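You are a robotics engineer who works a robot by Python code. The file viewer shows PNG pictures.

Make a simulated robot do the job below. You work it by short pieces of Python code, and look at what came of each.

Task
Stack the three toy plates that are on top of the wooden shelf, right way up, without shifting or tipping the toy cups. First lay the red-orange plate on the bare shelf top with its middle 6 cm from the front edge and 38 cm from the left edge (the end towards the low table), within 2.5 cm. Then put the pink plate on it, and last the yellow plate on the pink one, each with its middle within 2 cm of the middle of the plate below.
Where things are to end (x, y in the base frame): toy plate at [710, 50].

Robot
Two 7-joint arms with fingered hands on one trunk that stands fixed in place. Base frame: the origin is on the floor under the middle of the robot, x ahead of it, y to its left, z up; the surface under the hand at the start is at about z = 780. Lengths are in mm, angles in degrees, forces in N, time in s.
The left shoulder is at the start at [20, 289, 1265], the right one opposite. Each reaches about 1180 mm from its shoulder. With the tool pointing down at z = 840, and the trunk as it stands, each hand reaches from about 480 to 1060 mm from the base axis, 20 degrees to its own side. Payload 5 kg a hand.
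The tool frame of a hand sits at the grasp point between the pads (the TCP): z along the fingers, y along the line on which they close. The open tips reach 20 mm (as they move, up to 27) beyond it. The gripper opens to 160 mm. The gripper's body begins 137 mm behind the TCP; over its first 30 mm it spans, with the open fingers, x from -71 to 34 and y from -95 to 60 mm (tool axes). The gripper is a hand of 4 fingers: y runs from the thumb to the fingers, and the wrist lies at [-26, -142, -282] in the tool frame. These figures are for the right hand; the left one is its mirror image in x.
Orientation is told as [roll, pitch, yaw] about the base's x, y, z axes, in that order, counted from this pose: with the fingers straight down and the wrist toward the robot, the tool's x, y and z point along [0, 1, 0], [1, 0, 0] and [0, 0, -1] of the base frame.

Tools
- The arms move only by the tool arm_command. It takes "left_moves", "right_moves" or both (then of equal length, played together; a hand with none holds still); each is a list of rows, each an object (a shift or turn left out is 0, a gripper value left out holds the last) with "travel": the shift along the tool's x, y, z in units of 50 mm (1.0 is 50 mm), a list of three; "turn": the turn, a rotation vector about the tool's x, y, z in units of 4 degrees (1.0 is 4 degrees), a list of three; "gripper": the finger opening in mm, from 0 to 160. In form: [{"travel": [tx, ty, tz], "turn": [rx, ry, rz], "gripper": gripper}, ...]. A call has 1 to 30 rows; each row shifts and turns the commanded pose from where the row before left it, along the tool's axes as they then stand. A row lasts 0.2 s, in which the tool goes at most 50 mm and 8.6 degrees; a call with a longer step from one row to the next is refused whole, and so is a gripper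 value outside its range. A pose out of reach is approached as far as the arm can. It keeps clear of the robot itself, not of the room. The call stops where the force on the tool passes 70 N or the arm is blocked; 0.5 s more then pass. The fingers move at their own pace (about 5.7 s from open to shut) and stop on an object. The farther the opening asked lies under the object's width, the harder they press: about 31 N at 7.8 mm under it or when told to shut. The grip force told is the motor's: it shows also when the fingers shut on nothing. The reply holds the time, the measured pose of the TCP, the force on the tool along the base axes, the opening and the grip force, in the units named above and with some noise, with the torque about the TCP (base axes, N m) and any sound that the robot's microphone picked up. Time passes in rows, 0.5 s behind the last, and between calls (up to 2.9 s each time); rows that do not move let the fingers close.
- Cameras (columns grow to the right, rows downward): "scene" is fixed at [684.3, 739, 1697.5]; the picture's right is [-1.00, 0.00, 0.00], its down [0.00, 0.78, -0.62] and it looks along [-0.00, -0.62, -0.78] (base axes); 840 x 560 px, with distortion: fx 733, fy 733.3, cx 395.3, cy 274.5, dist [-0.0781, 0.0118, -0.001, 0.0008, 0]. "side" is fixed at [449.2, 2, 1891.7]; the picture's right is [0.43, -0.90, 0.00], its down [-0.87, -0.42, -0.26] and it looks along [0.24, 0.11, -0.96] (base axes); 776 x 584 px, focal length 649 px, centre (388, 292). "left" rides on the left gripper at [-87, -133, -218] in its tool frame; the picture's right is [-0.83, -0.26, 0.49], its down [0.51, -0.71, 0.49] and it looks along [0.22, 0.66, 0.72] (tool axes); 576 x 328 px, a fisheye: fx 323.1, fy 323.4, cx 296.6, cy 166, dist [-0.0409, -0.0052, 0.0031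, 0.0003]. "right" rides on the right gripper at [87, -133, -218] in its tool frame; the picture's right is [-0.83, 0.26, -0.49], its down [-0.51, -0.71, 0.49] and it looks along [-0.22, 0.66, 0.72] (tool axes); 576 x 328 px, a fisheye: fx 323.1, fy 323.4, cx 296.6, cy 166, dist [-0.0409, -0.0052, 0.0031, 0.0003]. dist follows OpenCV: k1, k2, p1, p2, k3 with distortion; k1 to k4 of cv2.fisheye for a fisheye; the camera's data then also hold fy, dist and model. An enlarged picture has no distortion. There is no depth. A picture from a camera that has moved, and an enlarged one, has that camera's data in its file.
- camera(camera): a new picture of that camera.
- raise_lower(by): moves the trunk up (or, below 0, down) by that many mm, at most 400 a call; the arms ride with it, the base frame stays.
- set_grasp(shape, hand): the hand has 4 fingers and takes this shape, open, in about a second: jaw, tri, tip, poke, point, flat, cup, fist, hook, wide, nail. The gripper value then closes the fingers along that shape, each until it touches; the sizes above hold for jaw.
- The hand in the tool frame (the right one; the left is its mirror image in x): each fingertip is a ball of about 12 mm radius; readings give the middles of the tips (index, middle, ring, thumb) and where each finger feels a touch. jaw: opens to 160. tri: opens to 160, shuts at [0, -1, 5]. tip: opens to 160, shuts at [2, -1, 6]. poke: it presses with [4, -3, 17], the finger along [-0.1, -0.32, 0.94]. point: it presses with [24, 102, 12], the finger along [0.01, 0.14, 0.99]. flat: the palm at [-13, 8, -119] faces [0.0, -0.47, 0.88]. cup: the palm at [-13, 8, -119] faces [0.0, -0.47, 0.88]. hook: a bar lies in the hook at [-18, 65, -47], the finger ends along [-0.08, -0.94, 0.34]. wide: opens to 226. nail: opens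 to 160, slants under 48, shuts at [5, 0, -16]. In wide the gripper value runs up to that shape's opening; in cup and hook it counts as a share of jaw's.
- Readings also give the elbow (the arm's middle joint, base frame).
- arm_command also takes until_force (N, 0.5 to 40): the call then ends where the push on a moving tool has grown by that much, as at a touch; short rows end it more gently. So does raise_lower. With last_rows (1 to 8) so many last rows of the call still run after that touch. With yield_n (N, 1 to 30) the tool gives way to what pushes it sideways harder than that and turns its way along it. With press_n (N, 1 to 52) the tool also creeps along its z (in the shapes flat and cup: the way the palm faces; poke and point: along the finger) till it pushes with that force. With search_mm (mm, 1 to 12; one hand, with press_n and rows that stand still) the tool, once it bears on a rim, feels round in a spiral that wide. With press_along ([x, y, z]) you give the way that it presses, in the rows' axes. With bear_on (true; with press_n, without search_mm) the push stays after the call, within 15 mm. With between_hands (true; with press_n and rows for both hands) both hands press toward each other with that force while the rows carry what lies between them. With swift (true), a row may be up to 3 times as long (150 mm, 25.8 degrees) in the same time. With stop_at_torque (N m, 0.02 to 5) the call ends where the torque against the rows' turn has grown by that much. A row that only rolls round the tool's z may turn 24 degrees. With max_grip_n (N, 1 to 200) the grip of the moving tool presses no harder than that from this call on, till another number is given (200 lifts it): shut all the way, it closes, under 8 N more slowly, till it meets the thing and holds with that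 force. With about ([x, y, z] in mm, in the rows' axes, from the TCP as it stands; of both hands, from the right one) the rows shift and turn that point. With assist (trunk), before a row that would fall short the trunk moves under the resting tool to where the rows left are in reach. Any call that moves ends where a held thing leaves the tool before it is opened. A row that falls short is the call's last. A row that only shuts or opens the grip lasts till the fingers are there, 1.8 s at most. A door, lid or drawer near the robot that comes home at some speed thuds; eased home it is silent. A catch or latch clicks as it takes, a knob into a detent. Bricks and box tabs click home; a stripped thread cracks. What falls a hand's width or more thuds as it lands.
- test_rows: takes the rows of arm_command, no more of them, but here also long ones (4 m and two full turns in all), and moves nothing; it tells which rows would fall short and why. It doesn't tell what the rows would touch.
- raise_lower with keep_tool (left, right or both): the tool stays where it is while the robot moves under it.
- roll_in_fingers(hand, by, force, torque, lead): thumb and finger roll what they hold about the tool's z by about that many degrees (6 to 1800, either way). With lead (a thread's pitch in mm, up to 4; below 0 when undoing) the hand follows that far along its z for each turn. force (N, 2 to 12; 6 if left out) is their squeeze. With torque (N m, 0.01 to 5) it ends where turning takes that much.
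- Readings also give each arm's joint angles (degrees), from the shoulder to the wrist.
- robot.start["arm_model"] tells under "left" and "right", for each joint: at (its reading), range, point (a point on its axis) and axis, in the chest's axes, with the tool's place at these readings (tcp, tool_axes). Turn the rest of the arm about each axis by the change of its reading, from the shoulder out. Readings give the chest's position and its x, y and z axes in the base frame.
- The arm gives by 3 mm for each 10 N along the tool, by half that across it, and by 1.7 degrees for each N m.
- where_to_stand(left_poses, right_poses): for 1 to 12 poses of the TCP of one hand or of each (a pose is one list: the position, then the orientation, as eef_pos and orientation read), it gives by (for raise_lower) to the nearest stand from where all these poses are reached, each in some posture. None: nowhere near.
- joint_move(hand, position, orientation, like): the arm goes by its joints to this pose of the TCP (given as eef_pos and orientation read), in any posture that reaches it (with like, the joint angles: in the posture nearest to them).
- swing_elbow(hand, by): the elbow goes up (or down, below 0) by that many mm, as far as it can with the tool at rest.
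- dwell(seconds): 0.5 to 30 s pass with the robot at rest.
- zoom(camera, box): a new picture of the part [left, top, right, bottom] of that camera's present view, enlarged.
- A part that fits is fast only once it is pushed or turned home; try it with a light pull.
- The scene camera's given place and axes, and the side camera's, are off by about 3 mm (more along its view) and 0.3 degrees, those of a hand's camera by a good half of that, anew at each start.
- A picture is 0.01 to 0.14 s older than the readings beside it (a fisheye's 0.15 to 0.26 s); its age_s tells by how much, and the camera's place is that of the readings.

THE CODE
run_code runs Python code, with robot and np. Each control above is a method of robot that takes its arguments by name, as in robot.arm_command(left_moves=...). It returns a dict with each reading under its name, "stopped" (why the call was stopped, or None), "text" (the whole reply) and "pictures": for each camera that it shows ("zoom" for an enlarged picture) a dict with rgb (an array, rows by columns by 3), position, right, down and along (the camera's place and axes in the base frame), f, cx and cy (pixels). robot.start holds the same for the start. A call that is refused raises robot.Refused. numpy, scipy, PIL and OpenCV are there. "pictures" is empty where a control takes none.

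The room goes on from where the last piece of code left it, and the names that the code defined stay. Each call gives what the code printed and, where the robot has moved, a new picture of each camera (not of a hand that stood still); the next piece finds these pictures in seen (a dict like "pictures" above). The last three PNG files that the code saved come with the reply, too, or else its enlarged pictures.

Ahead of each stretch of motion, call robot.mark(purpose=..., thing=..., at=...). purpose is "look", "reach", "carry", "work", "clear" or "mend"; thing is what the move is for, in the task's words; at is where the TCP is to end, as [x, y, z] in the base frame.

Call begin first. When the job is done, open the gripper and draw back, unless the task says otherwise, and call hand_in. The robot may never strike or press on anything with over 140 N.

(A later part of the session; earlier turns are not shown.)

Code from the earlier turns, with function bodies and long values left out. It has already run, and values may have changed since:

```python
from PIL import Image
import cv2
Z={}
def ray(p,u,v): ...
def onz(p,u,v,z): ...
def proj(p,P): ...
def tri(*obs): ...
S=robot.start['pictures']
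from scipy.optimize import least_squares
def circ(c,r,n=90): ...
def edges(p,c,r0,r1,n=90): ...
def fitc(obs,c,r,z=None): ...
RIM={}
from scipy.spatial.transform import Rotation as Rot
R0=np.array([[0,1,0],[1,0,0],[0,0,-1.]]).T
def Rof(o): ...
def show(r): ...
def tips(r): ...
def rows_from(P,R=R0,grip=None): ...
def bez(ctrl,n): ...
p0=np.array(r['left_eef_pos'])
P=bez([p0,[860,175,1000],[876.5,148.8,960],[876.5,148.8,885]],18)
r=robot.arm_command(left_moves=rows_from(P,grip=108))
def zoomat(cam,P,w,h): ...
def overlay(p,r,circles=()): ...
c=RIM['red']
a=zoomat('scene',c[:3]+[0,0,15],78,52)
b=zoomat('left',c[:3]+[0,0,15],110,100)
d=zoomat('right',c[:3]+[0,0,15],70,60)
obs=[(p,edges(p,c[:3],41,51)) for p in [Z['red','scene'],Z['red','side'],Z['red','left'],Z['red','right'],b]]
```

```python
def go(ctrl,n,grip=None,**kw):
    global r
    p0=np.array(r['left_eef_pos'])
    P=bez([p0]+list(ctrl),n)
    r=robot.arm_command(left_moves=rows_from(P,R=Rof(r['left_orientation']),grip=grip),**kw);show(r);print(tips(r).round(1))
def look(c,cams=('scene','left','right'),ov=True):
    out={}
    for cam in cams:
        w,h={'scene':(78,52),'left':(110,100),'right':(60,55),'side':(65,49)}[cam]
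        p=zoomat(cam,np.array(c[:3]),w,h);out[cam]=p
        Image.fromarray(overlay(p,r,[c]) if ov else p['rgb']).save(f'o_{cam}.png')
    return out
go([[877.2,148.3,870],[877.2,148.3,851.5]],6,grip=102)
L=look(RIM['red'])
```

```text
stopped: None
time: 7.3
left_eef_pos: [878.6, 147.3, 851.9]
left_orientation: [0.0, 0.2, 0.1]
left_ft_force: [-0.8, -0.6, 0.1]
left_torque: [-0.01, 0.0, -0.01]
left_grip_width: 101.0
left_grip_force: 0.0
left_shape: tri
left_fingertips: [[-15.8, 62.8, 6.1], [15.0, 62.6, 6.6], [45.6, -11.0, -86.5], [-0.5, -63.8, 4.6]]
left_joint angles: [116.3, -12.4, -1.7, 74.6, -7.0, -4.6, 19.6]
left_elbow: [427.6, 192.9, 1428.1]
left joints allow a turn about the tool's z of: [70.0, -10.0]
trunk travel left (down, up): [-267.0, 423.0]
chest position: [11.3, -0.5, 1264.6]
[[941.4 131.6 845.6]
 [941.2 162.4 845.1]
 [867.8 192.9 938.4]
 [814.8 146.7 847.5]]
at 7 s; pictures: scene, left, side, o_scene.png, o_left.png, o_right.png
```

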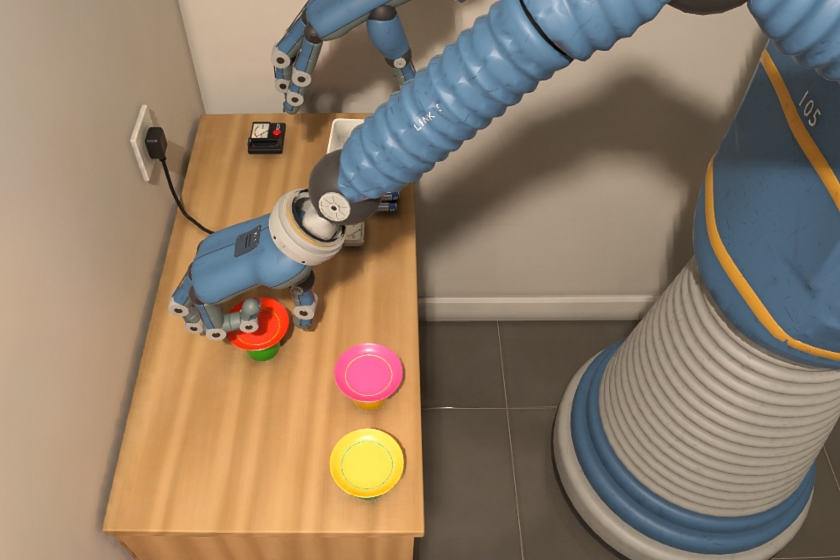

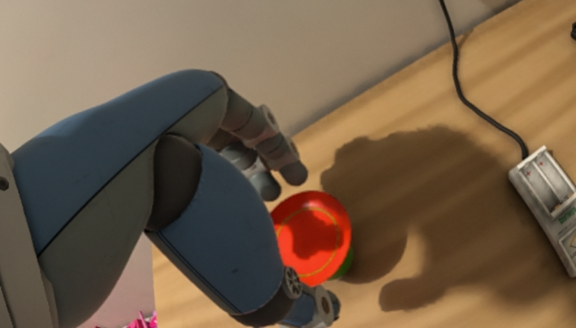

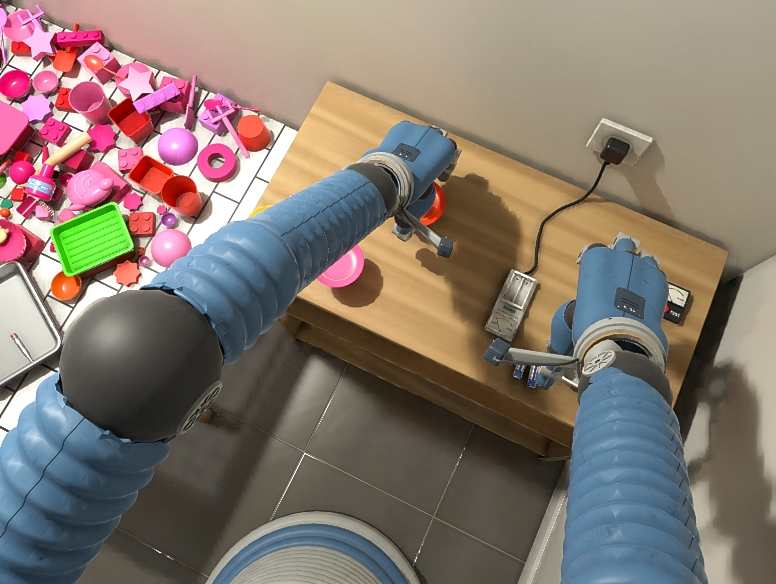

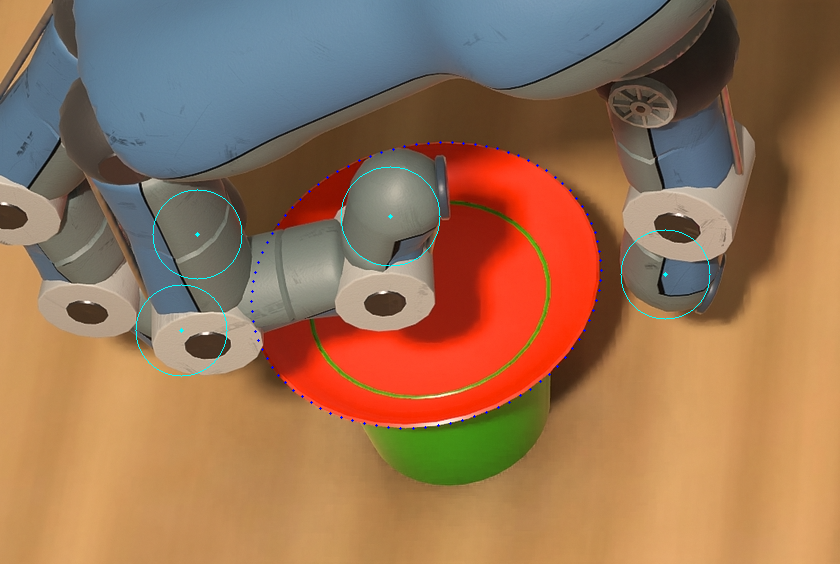

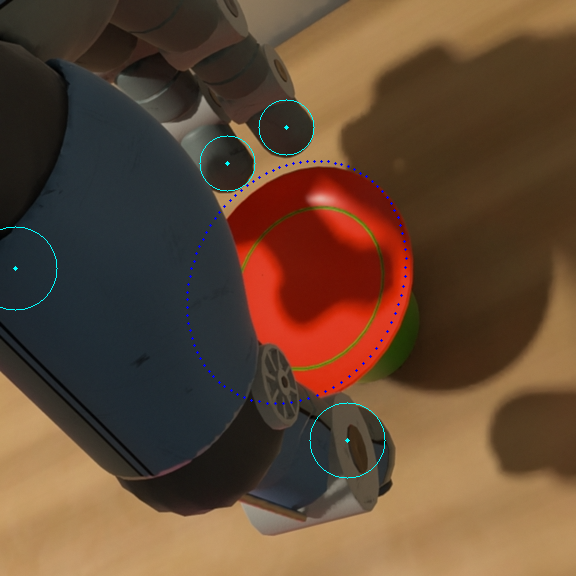

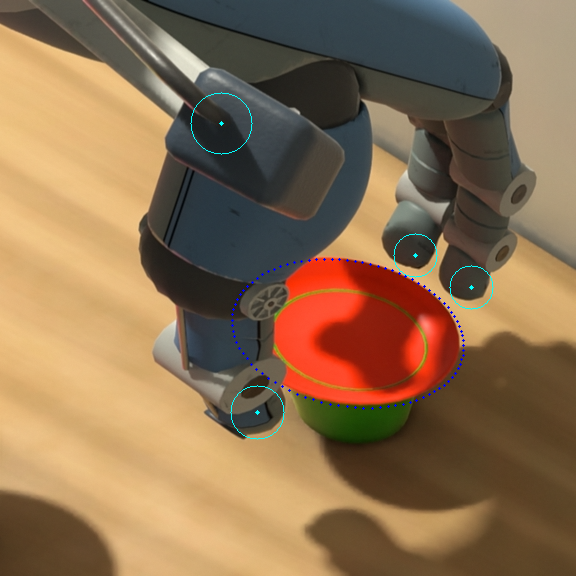

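```python
def fitr(obs,c,rad=45.9,tilt=False):
    rays=[ray(p,*uv) for p,E in obs for uv in E]
    O=np.array([o for o,d in rays]);D=np.array([d for o,d in rays])
    def res(x):
        n=np.array([x[3],x[4],1.]) if tilt else np.array([0,0,1.])
        P=O+D*(((x[:3]-O)@n)/(D@n))[:,None]
        return np.linalg.norm(P-x[:3],axis=1)-rad
    s=least_squares(res,[*c[:3]]+([0,0] if tilt else []),loss='cauchy',f_scale=0.3)
    return s.x.round(3 if tilt else 1),round(float(np.median(abs(s.fun))),2),int((abs(s.fun)<0.4).sum())
c=np.array([877.6,148.3,844])
for p in [b,L['left'],L['scene'],L['right'],Z['red','scene'],Z['red','side']]:
    print(fitr([(p,edges(p,c,42,50,180))],c))
for n in ['pink','yellow']:
  for cam in ['scene','side','left']:
    p=Z[n,cam];print(n,cam,fitr([(p,edges(p,RIM[n][:3],42,50,180))],RIM[n]))
```

```text
(array([876.2, 147.9, 844.5]), 0.12, 122)
(array([877.3, 148.2, 842.4]), 0.16, 110)
(array([878.1, 148.1, 846.9]), 0.09, 138)
(array([880.4, 152.1, 843.5]), 0.51, 70)
(array([878. , 148.4, 847.2]), 0.07, 175)
(array([878.7, 148. , 843.6]), 0.06, 180)
pink scene (array([718.4, 227.6, 846.1]), 0.06, 174)
pink side (array([718.6, 227.9, 843.7]), 0.06, 180)
pink left (array([718.5, 227.8, 846.7]), 0.09, 174)
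yellow scene (array([718.2, 356.9, 844.7]), 0.05, 179)
yellow side (array([718.5, 357.7, 843.7]), 0.07, 170)
yellow left (array([718.2, 357.6, 846.2]), 0.08, 179)
at 7 s; pictures: none, as the robot has not moved
```

```python
def row(d,g=None):
    x={'travel':[float(v) for v in R0.T@np.array(d,float)/50]}
    if g is not None: x['gripper']=float(g)
    return x
r=robot.arm_command(left_moves=[row([-0.7,0.4,-1.7]),row([-0.5,0.3,-1.3]),row([0,0,0],80)],max_grip_n=4);show(r);print(tips(r).round(1))
L=look([877.8,148.2,843.5,45.9],ov=False)
```

```text
stopped: None
time: 9.3
left_eef_pos: [876.0, 148.9, 849.4]
left_orientation: [0.0, 0.1, 0.1]
left_ft_force: [0.6, 0.2, 0.4]
left_torque: [0.02, -0.01, 0.01]
left_grip_width: 82.5
left_grip_force: 4.4
left_shape: tri
left_fingertips: [[-15.1, 53.7, 5.6], [16.0, 52.7, 6.3], [45.2, -11.8, -96.3], [-0.3, -56.3, 4.7]]
left_touch: [[-11.0, 42.9, 7.9], [11.0, 42.5, 8.8], -, [-0.3, -44.7, 7.3]]
left_joint angles: [116.2, -12.4, -1.9, 75.0, -7.0, -4.2, 19.6]
left_elbow: [425.2, 198.1, 1425.9]
left joints allow a turn about the tool's z of: [70.0, -10.0]
trunk travel left (down, up): [-267.0, 423.0]
chest position: [11.1, -0.5, 1264.6]
[[929.7 133.9 843.7]
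 [928.7 165.  843. ]
 [864.3 194.1 945.7]
 [819.7 148.5 844.8]]
at 9 s; pictures: scene, left, side, o_scene.png, o_left.png, o_right.png
```

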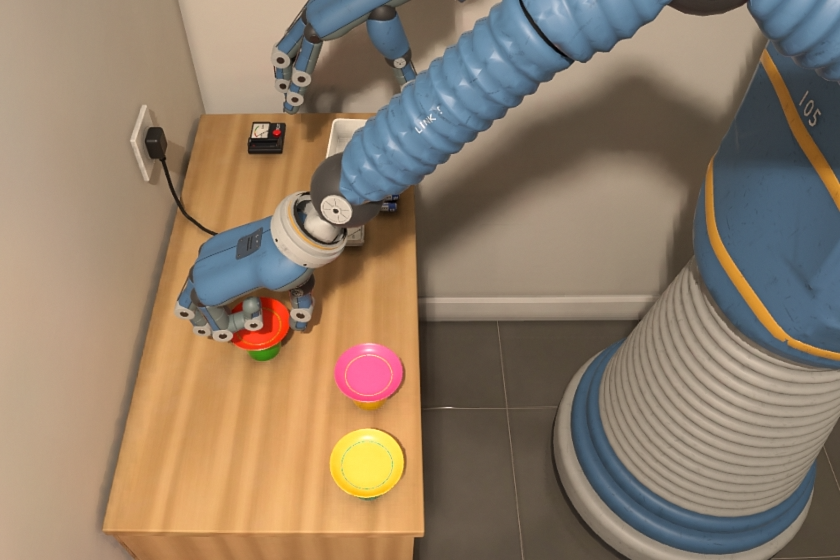

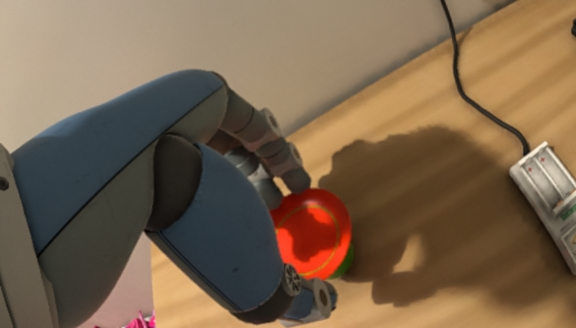

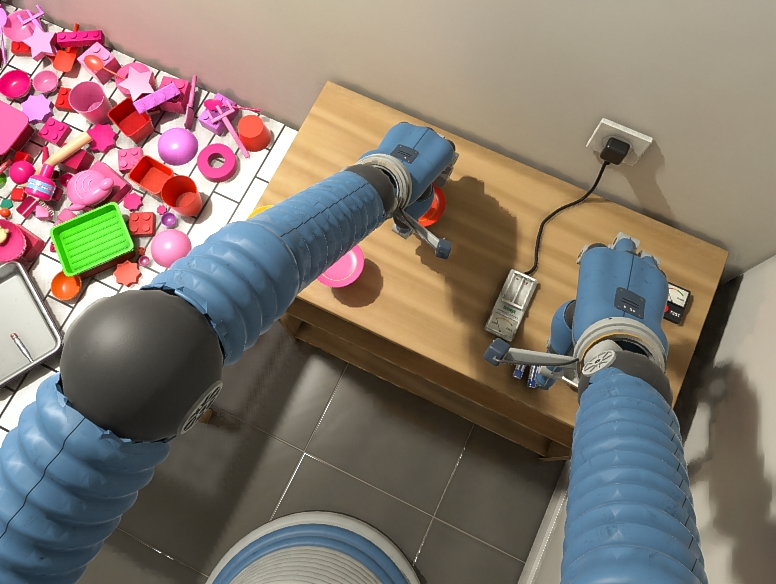

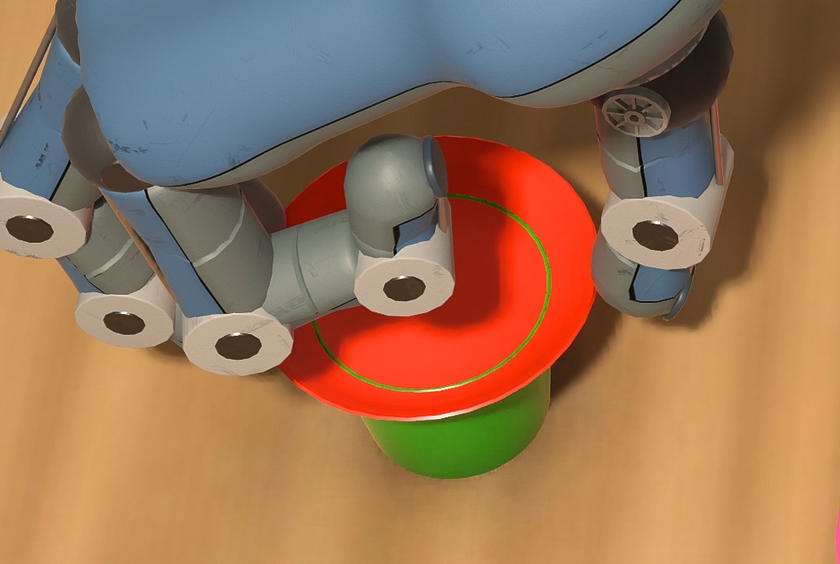

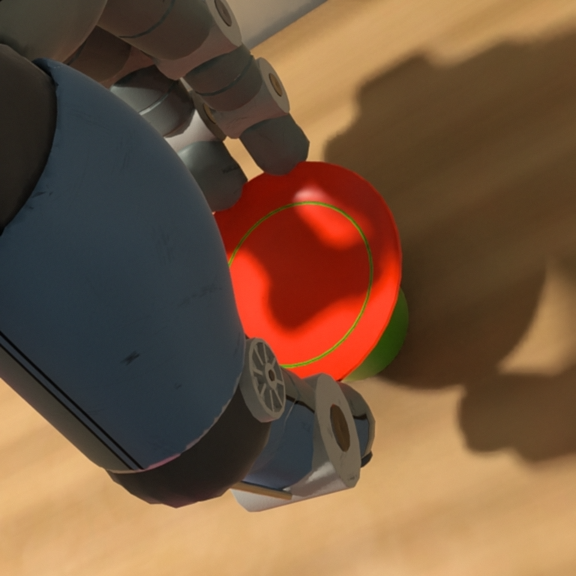

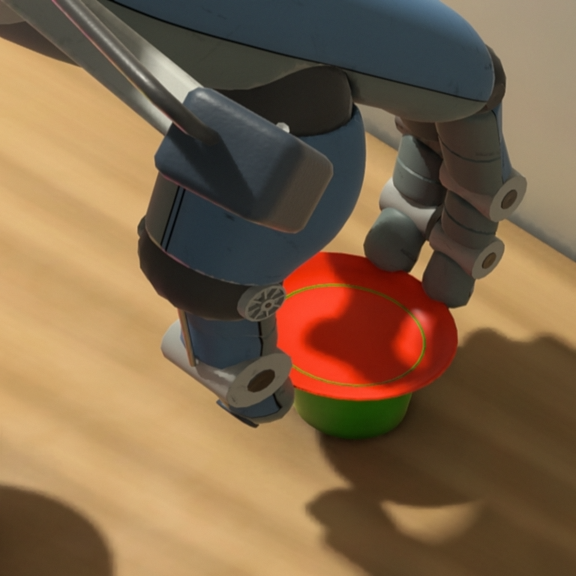

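```python
robot.mark(purpose='carry',thing='red-orange plate',at=[709,47,799])
def rel(ctrl,n,grip=None,**kw):
    global r
    P=bez([[0,0,0]]+list(ctrl),n)
    r=robot.arm_command(left_moves=rows_from(P,grip=grip),**kw);show(r);print(tips(r).round(1))
rel([[0,0,30]],6)
L=look([876,148.2,860,45.9],ov=False)
c=np.array(r['left_eef_pos'])-[0,0,6]
for p in L.values(): print(fitr([(p,edges(p,c,42,50,180))],c,tilt=True))
```

```text
stopped: None
time: 10.9
left_eef_pos: [877.0, 148.6, 881.2]
left_orientation: [0.0, 0.1, 0.1]
left_ft_force: [0.2, 0.9, -0.1]
left_torque: [0.02, -0.01, -0.01]
left_grip_width: 81.6
left_grip_force: 4.2
left_shape: tri
left_fingertips: [[-15.2, 51.9, 6.2], [16.0, 52.7, 6.3], [44.8, -9.0, -97.5], [-0.3, -56.3, 4.7]]
left_touch: [[-10.7, 43.6, 8.0], [11.2, 43.3, 7.4], -, [0.6, -44.2, 8.7]]
left_joint angles: [119.2, -12.1, -1.0, 76.1, -7.0, -5.9, 19.1]
left_elbow: [416.9, 193.5, 1446.9]
left joints allow a turn about the tool's z of: [70.0, -10.0]
trunk travel left (down, up): [-267.0, 423.0]
chest position: [11.1, -0.5, 1264.6]
[[928.9 133.5 874.9]
 [929.7 164.7 874.8]
 [868.1 193.4 978.7]
 [820.7 148.2 876.6]]
(array([ 8.77417e+02,  1.44615e+02,  8.73500e+02, -5.00000e-03,
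        1.50000e-02]), 0.14, 114)
(array([8.72612e+02, 1.46052e+02, 8.80267e+02, 2.30000e-02, 1.20000e-02]), 0.35, 94)
(array([ 8.80552e+02,  1.52912e+02,  8.70020e+02, -1.40000e-02,
        9.00000e-03]), 0.35, 92)
at 11 s; pictures: scene, left, side, o_scene.png, o_left.png, o_right.png
```

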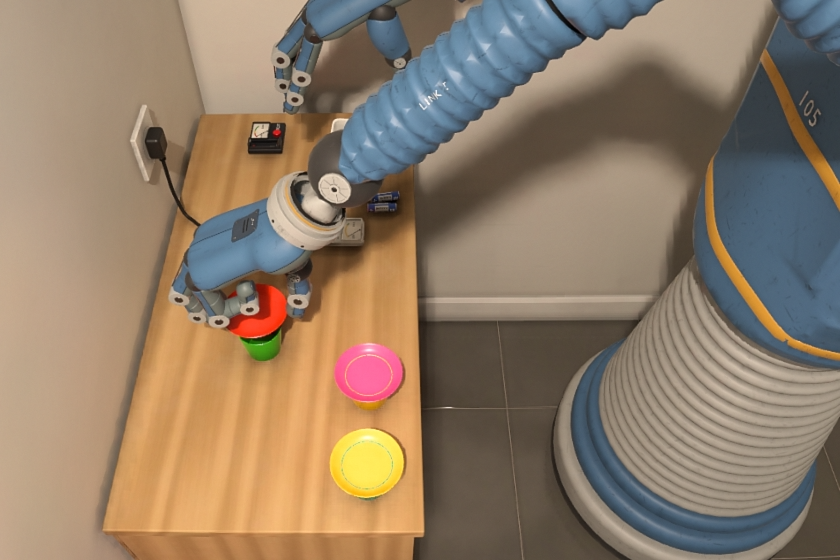

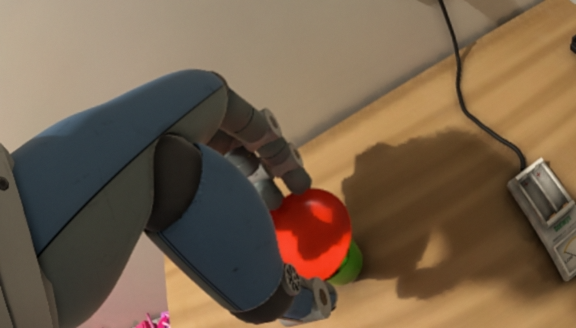

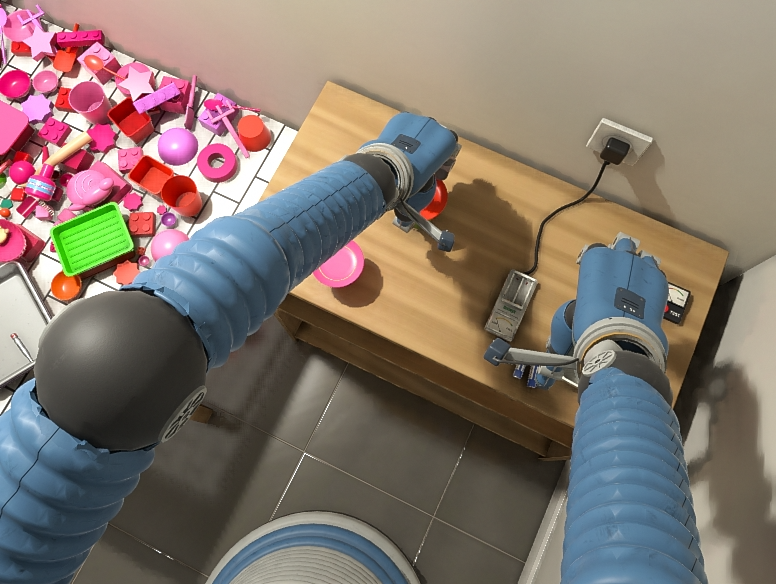

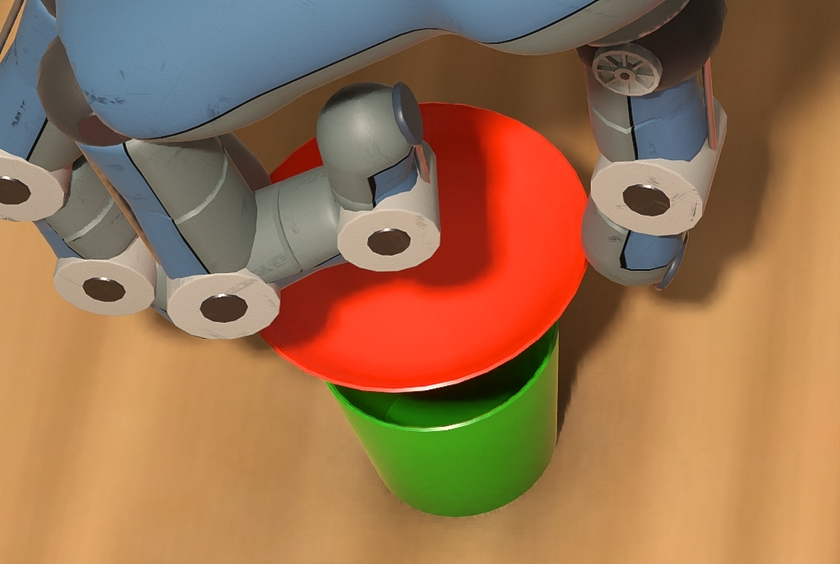

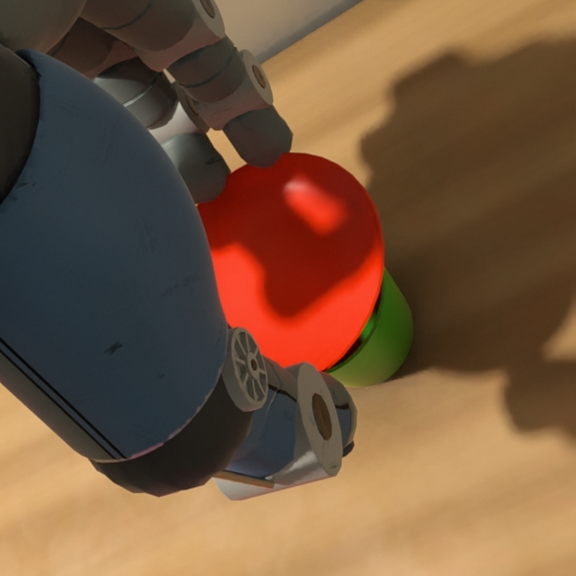

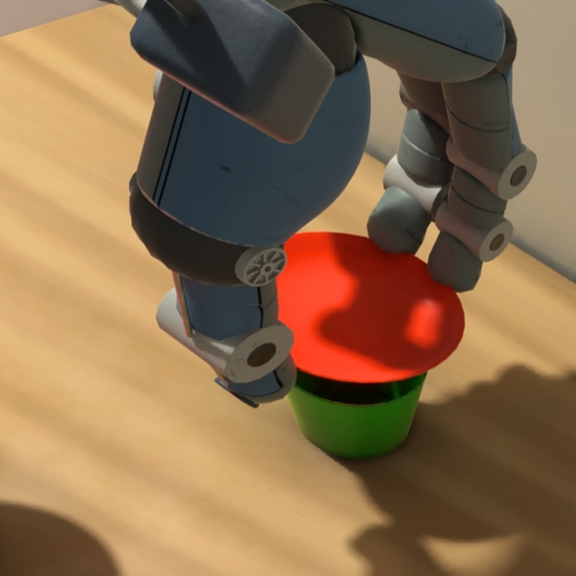

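```python
print('charger',onz(S['scene'],291,247,780),onz(S['scene'],363,246,780))
p0=np.array(r['left_eef_pos'])
ctrl=[[820,90,900],[709,47,900],[709,47,812]]
t=robot.test_rows(left_moves=rows_from(bez([p0]+ctrl,15)))['text'];print(t)
if t.startswith('every row'):
    go(ctrl,15)
    L=look([709,47,800,45.9],cams=('scene','left','side'),ov=False)
```

```text
charger [853.29421151 -50.89067332 780.        ] [734.23531146 -52.48960908 780.        ]
every row is in reach
left fingertips at the last pose, as now bent (base frame): [[760.0, 32.0, 804.0], [761.0, 63.0, 804.0], [699.0, 92.0, 908.0], [652.0, 47.0, 805.0]]
stopped: None
time: 15.6
left_eef_pos: [708.2, 47.2, 811.2]
left_orientation: [0.0, 0.1, 0.1]
left_ft_force: [0.1, 0.5, 0.3]
left_torque: [0.0, -0.02, -0.01]
left_grip_width: 82.0
left_grip_force: 4.1
left_shape: tri
left_fingertips: [[-15.0, 52.3, 6.6], [16.0, 52.7, 6.3], [44.8, -9.0, -97.5], [-0.6, -55.9, 4.8]]
left_touch: [[-11.3, 43.7, 7.8], [11.4, 43.1, 7.5], -, [-0.4, -45.1, 8.8]]
left_joint angles: [123.4, -17.8, 12.4, 100.7, 43.6, 19.8, -25.0]
left_elbow: [392.3, 144.1, 1471.8]
left joints allow a turn about the tool's z of: [150.0, -60.0]
trunk travel left (down, up): [-267.0, 423.0]
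chest position: [9.3, -0.7, 1264.8]
[[760.5  32.3 804.5]
 [760.9  63.3 804.8]
 [699.3  92.  908.7]
 [652.3  46.5 806.5]]
at 16 s; pictures: scene, left, side, o_scene.png, o_left.png, o_side.png
```

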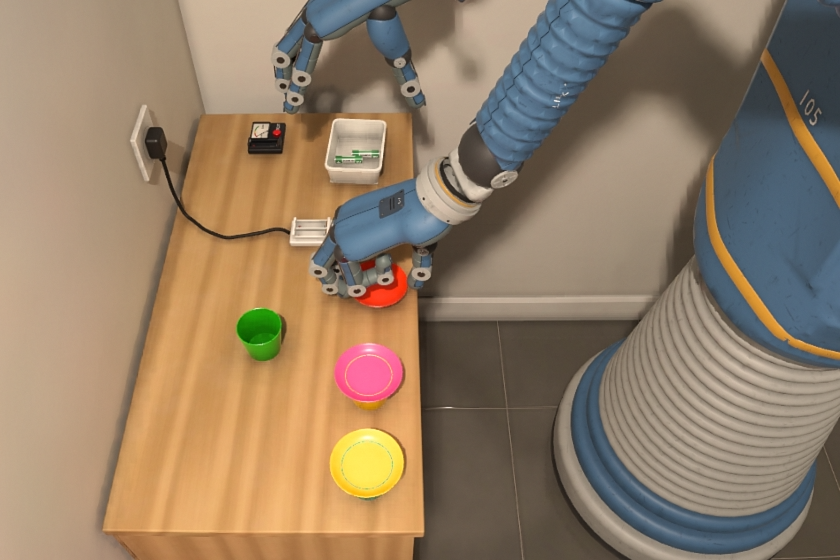

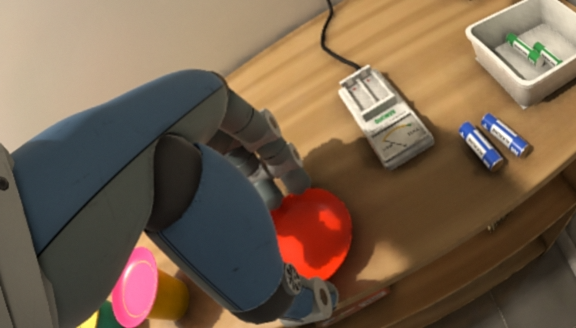

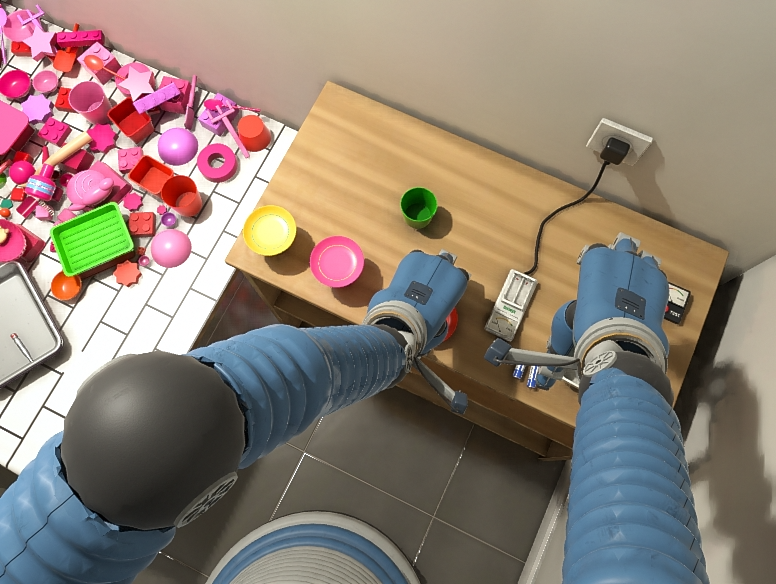

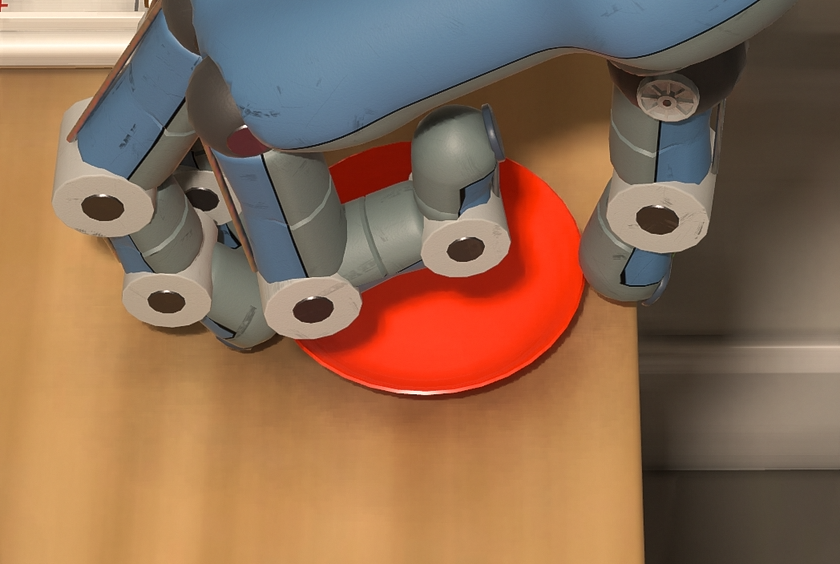

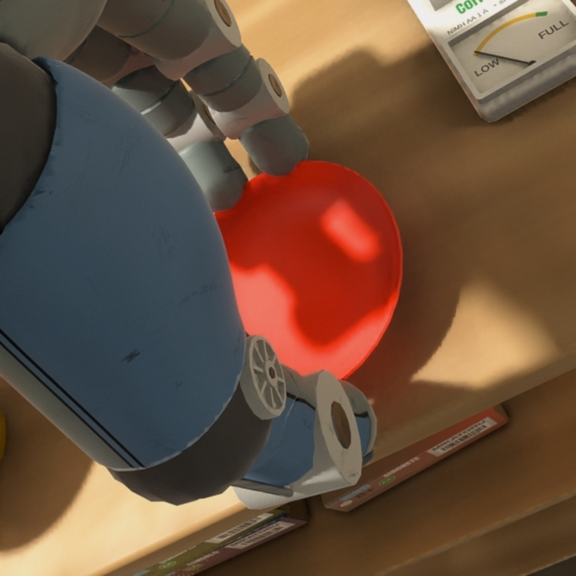

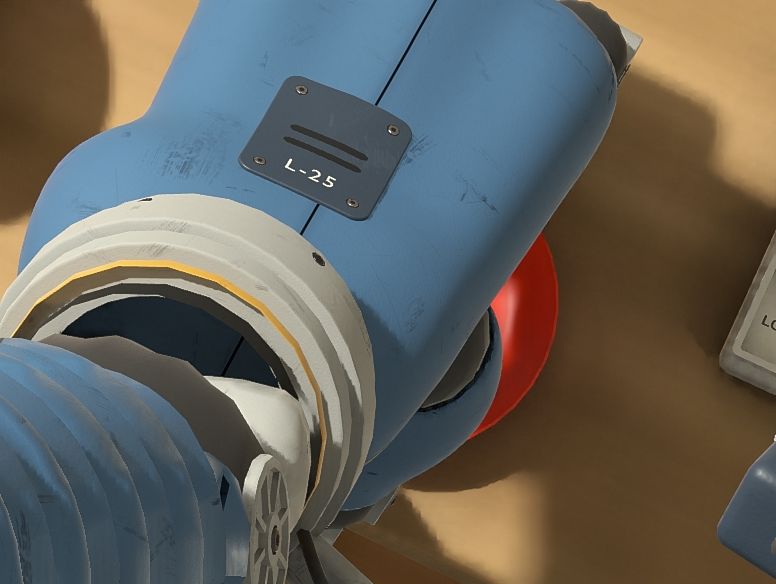

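```python
r=robot.arm_command(left_moves=[row([0,0,-2.5])]*2+[row([0,0,-1.5])]*2+[row([0,0,-1])]*9,until_force=2);show(r);print(tips(r).round(1))
L=look([709,47,795,45.9],cams=('scene','left'),ov=False)
```

```text
stopped: stopped in row 9 (left hand): the force on the tool changed by as much as was asked; the commanded pose now lies on the row's line, as far along as the tool got
time: 17.8
left_eef_pos: [710.2, 45.9, 800.9]
left_orientation: [0.0, 0.1, 0.1]
left_ft_force: [0.3, -0.3, -0.2]
left_torque: [-0.02, -0.04, -0.02]
left_grip_width: 82.0
left_grip_force: 3.6
left_shape: tri
left_fingertips: [[-15.1, 51.8, 6.5], [16.0, 52.7, 6.3], [44.8, -9.0, -97.5], [-0.4, -55.4, 4.8]]
left_touch: [[-11.1, 43.0, 8.0], [12.3, 45.1, 8.4], -, [0.6, -44.9, 9.0]]
left_joint angles: [120.6, -11.5, 17.8, 100.1, 49.3, 25.3, -37.1]
left_elbow: [411.1, 190.4, 1459.7]
left joints allow a turn about the tool's z of: [140.0, -70.0]
trunk travel left (down, up): [-267.0, 423.0]
chest position: [10.9, -1.1, 1264.8]
stopped in row 9 (left hand): the force on the tool changed by as much as was asked; the commanded pose now lies on the row's line, as far along as the tool got
[[762.   30.9 794.3]
 [762.9  62.  794.5]
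 [701.3  90.7 898.4]
 [654.8  45.4 796.2]]
at 18 s; pictures: scene, left, side, o_scene.png, o_left.png
```

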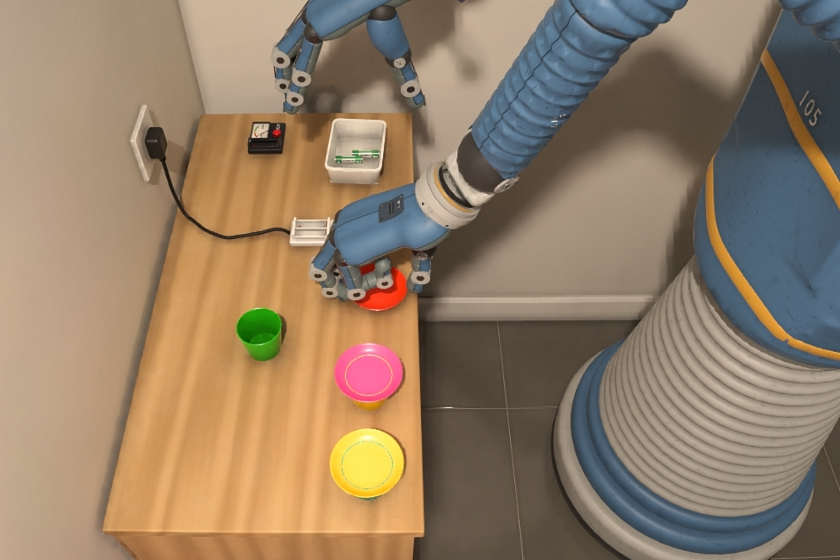

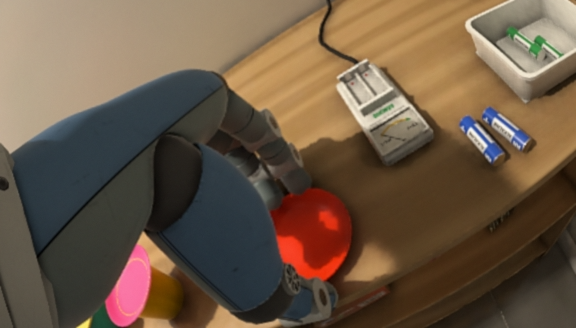

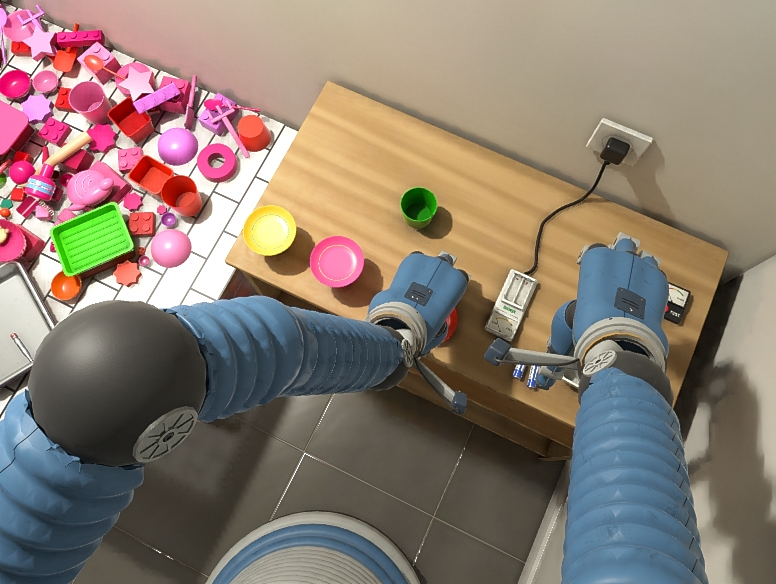

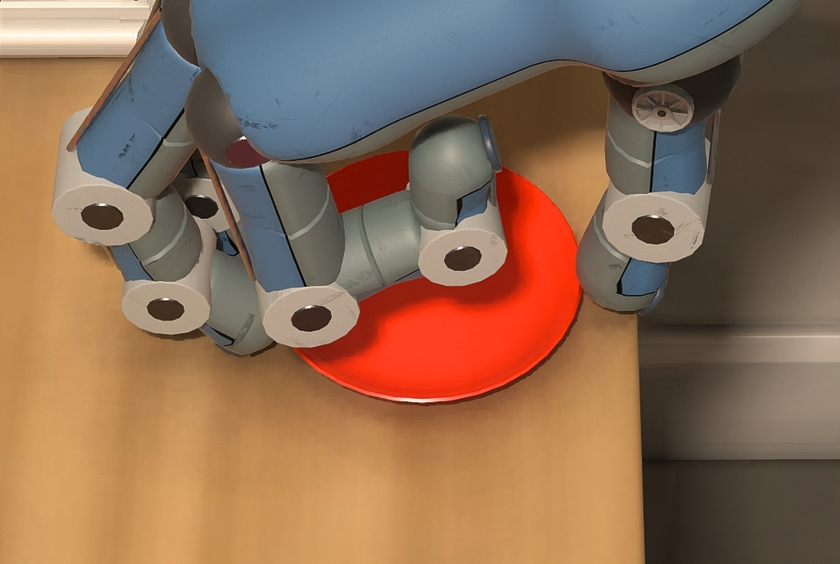

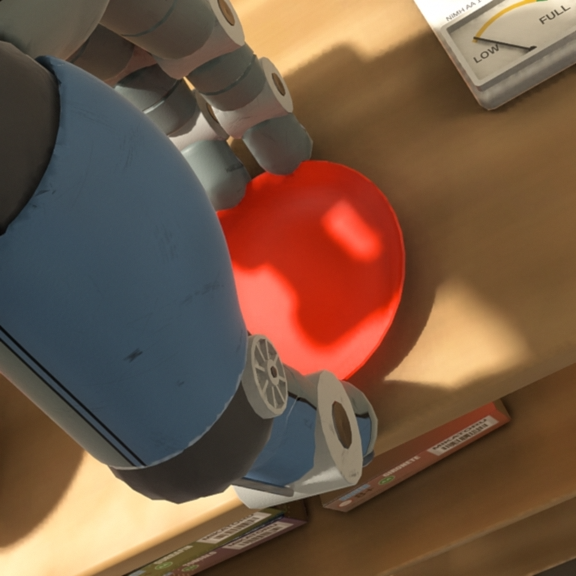

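```python
robot.mark(purpose='clear',thing='red-orange plate',at=[710,46,801])
r=robot.arm_command(left_moves=[row([0,0,0],104)]);show(r)
robot.mark(purpose='reach',thing='pink plate',at=[718,228,850])
p0=np.array(r['left_eef_pos'])
go([[p0[0],p0[1],880],[712,70,925],[718,227.7,920],[718,227.7,868]],13)
L=look([718.5,227.7,844,45.9],cams=('scene','left'))
c=np.array([718.5,227.7,844])
for p in L.values(): print(fitr([(p,edges(p,c,42,50,180))],c))
def meas(c,cams=('scene','side','right'),save=None,rr=(41,51)):
    c=np.array(c,float);obs=[];ims=[]
    for cam in cams:
        w,h={'scene':(70,47),'left':(110,100),'right':(55,50),'side':(65,49)}[cam]
        try: p=zoomat(cam,c,w,h)
        except Exception as e: print(cam,e);continue
        E=edges(p,c,*rr,180);obs.append((p,E));print(cam,fitr([(p,E)],c),fitc([(p,E)],c,46,z=c[2]))
        ims.append(cv2.resize(p['rgb'],None,fx=500/p['rgb'].shape[0],fy=500/p['rgb'].shape[0]))
    print('all',fitr(obs,c))
    if save: Image.fromarray(np.hstack(ims)).save(save)
meas([709,46,793],save='m.png')
```

```text
stopped: None
time: 19.4
left_eef_pos: [708.2, 47.1, 801.7]
left_orientation: [0.1, 0.0, 0.1]
left_ft_force: [1.6, -1.0, 0.1]
left_mean force: [0.06, -0.05, 0.7]
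left_torque: [0.03, -0.04, -0.01]
left_grip_width: 108.4
left_grip_force: 0.1
left_shape: tri
left_fingertips: [[-15.6, 64.1, 7.1], [15.0, 67.7, 6.2], [45.0, -11.3, -86.5], [0.6, -66.5, 5.5]]
left_touch: [-, [21.3, 67.4, 21.1], -, -]
left_joint angles: [120.5, -11.4, 17.8, 100.2, 49.1, 25.5, -37.0]
left_elbow: [410.4, 190.5, 1457.9]
left joints allow a turn about the tool's z of: [140.0, -70.0]
trunk travel left (down, up): [-267.0, 423.0]
chest position: [10.8, -1.0, 1264.8]
stopped: None
time: 23.2
left_eef_pos: [717.0, 228.0, 866.8]
left_orientation: [0.0, 0.1, 0.1]
left_ft_force: [-0.1, -0.1, 0.3]
left_torque: [-0.03, -0.01, 0.01]
left_grip_width: 106.4
left_grip_force: 0.0
left_shape: tri
left_fingertips: [[-15.6, 64.1, 7.1], [14.8, 64.4, 4.7], [45.0, -11.3, -86.5], [0.6, -66.5, 5.5]]
left_joint angles: [128.5, 9.4, 12.2, 108.7, 36.1, 21.3, -43.2]
left_elbow: [385.7, 354.8, 1515.9]
left joints allow a turn about the tool's z of: [190.0, -340.0]
trunk travel left (down, up): [-267.0, 423.0]
chest position: [10.0, 1.7, 1265.8]
[[781.1 212.5 859.6]
 [781.4 242.9 862. ]
 [705.8 273.  953.3]
 [650.5 228.5 861.4]]
(array([718.4, 226.8, 844.6]), 0.14, 101)
(array([717.1, 226.9, 844.2]), 0.16, 114)
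scene (array([709.9,  74.5, 831.7]), 2.06, 24) (array([711.5,  43.5, 793. ,  46.7]), 2.0)
side (array([708.2,  45.4, 792.4]), 0.06, 170) (array([708. ,  45.4, 793. ,  45.9]), 0.06)
right (array([709.7,  49.3, 790.7]), 0.08, 178) (array([709.2,  48.8, 793. ,  45.7]), 0.08)
all (array([707.2,  45.4, 796.7]), 1.2, 204)
at 23 s; pictures: scene, left, side, o_scene.png, o_left.png, m.png
```

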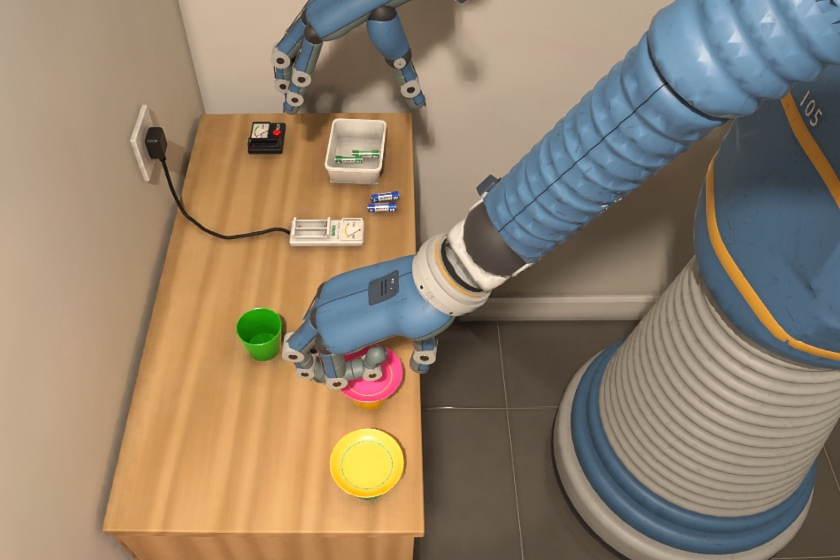

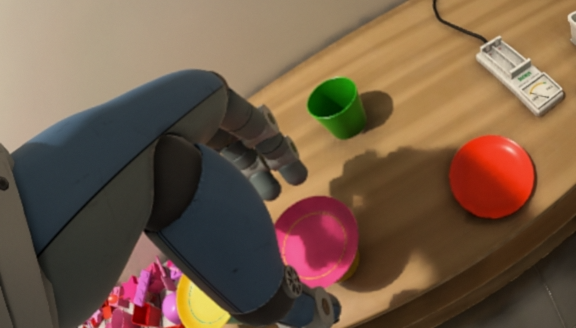

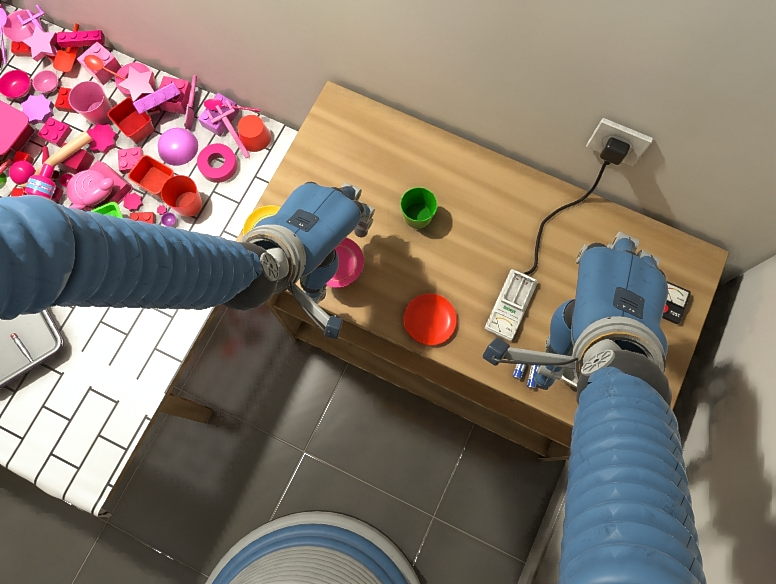

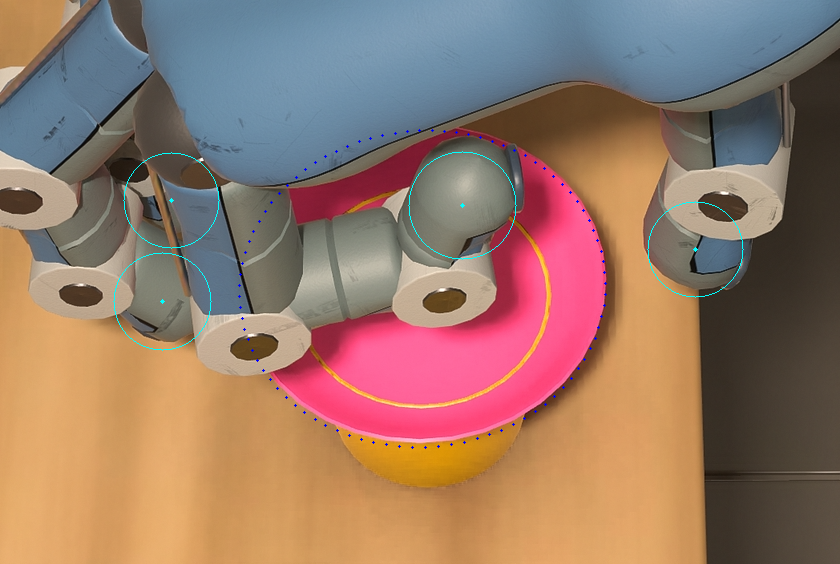

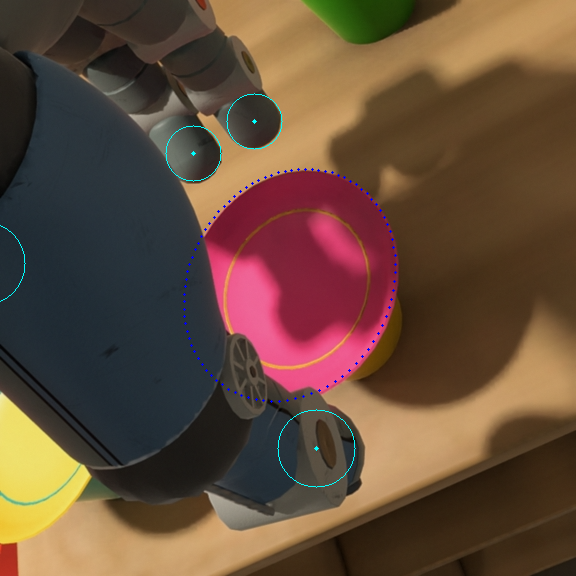

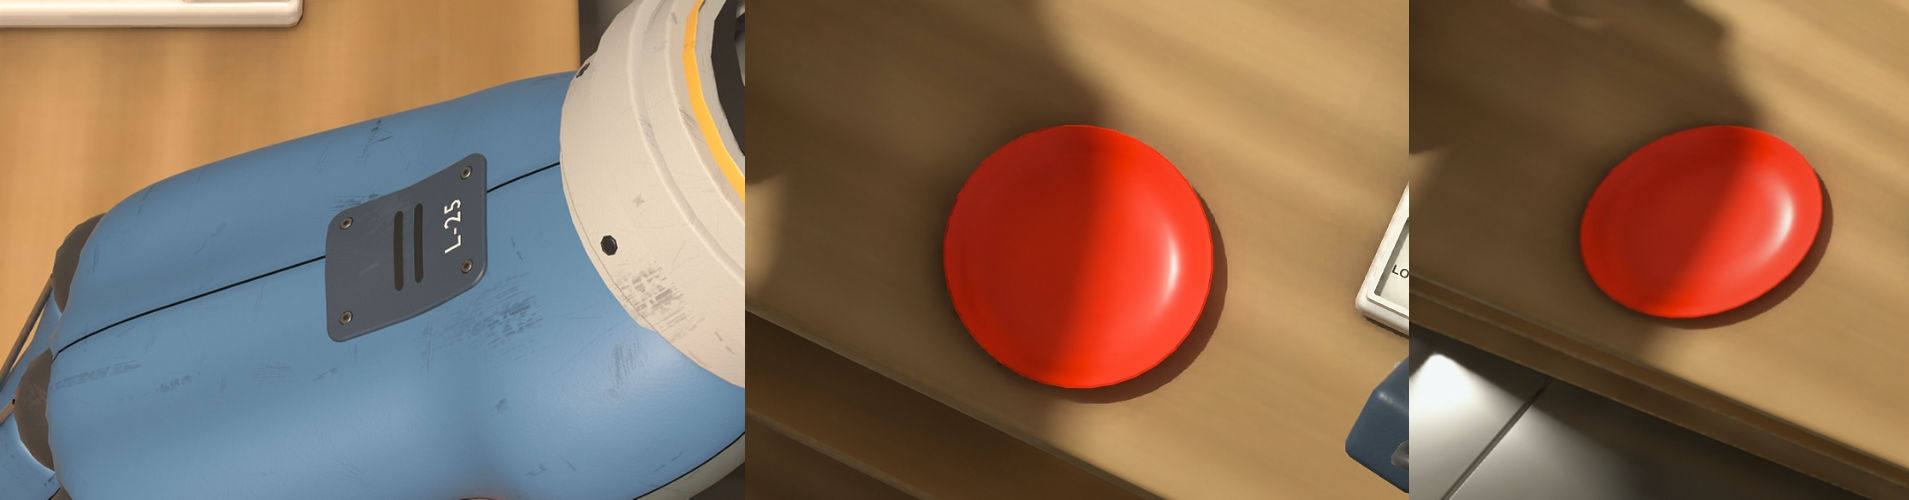

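```python
p0=np.array(r['left_eef_pos'])
P=bez([p0,[717.9,227.4,850]],5)
r=robot.arm_command(left_moves=rows_from(P,grip=100));show(r);print(tips(r).round(1))
e=np.array([717.9,227.4,850])-r['left_eef_pos']
if np.abs(e).max()<1.8:
    r=robot.arm_command(left_moves=[row([0,0,0],80)],max_grip_n=4);show(r);print(tips(r).round(1))
L=look([718.5,227.7,844,45.9],cams=('scene','left'),ov=False)
```

```text
stopped: None
time: 24.6
left_eef_pos: [717.9, 228.4, 850.5]
left_orientation: [0.0, 0.1, 0.1]
left_ft_force: [0.1, 0.1, -0.2]
left_torque: [0.05, 0.01, 0.01]
left_grip_width: 98.6
left_grip_force: 0.2
left_shape: tri
left_fingertips: [[-15.3, 61.8, 7.1], [14.8, 62.2, 5.7], [45.0, -11.0, -86.2], [0.1, -63.6, 4.1]]
left_joint angles: [126.3, 9.8, 12.9, 107.8, 34.8, 22.6, -42.7]
left_elbow: [395.9, 359.5, 1499.1]
left joints allow a turn about the tool's z of: [190.0, -340.0]
trunk travel left (down, up): [-267.0, 423.0]
chest position: [10.1, 1.6, 1265.8]
[[779.7 213.2 843.3]
 [780.1 243.3 844.7]
 [707.  273.4 936.7]
 [654.3 228.4 846.5]]
stopped: None
time: 26.0
left_eef_pos: [719.3, 228.1, 850.7]
left_orientation: [0.0, 0.1, 0.1]
left_ft_force: [0.4, -0.7, 1.0]
left_mean force: [-0.07, -0.15, -0.23]
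left_torque: [-0.02, 0.03, -0.01]
left_grip_width: 82.4
left_grip_force: 4.3
left_shape: tri
left_fingertips: [[-15.2, 52.2, 7.3], [14.2, 52.8, 7.3], [45.4, -10.9, -95.1], [0.0, -56.3, 5.1]]
left_touch: [[-10.5, 42.5, 8.5], [11.1, 43.2, 8.2], -, [2.3, -45.1, 9.7]]
left_joint angles: [126.3, 9.8, 12.8, 107.8, 34.8, 22.5, -42.7]
left_elbow: [395.1, 356.0, 1502.7]
left joints allow a turn about the tool's z of: [190.0, -340.0]
trunk travel left (down, up): [-267.0, 423.0]
chest position: [10.0, 1.7, 1265.8]
[[771.5 213.  843.3]
 [772.1 242.4 843.3]
 [708.5 273.5 945.8]
 [663.  228.  845.7]]
at 26 s; pictures: scene, left, side, o_scene.png, o_left.png
```

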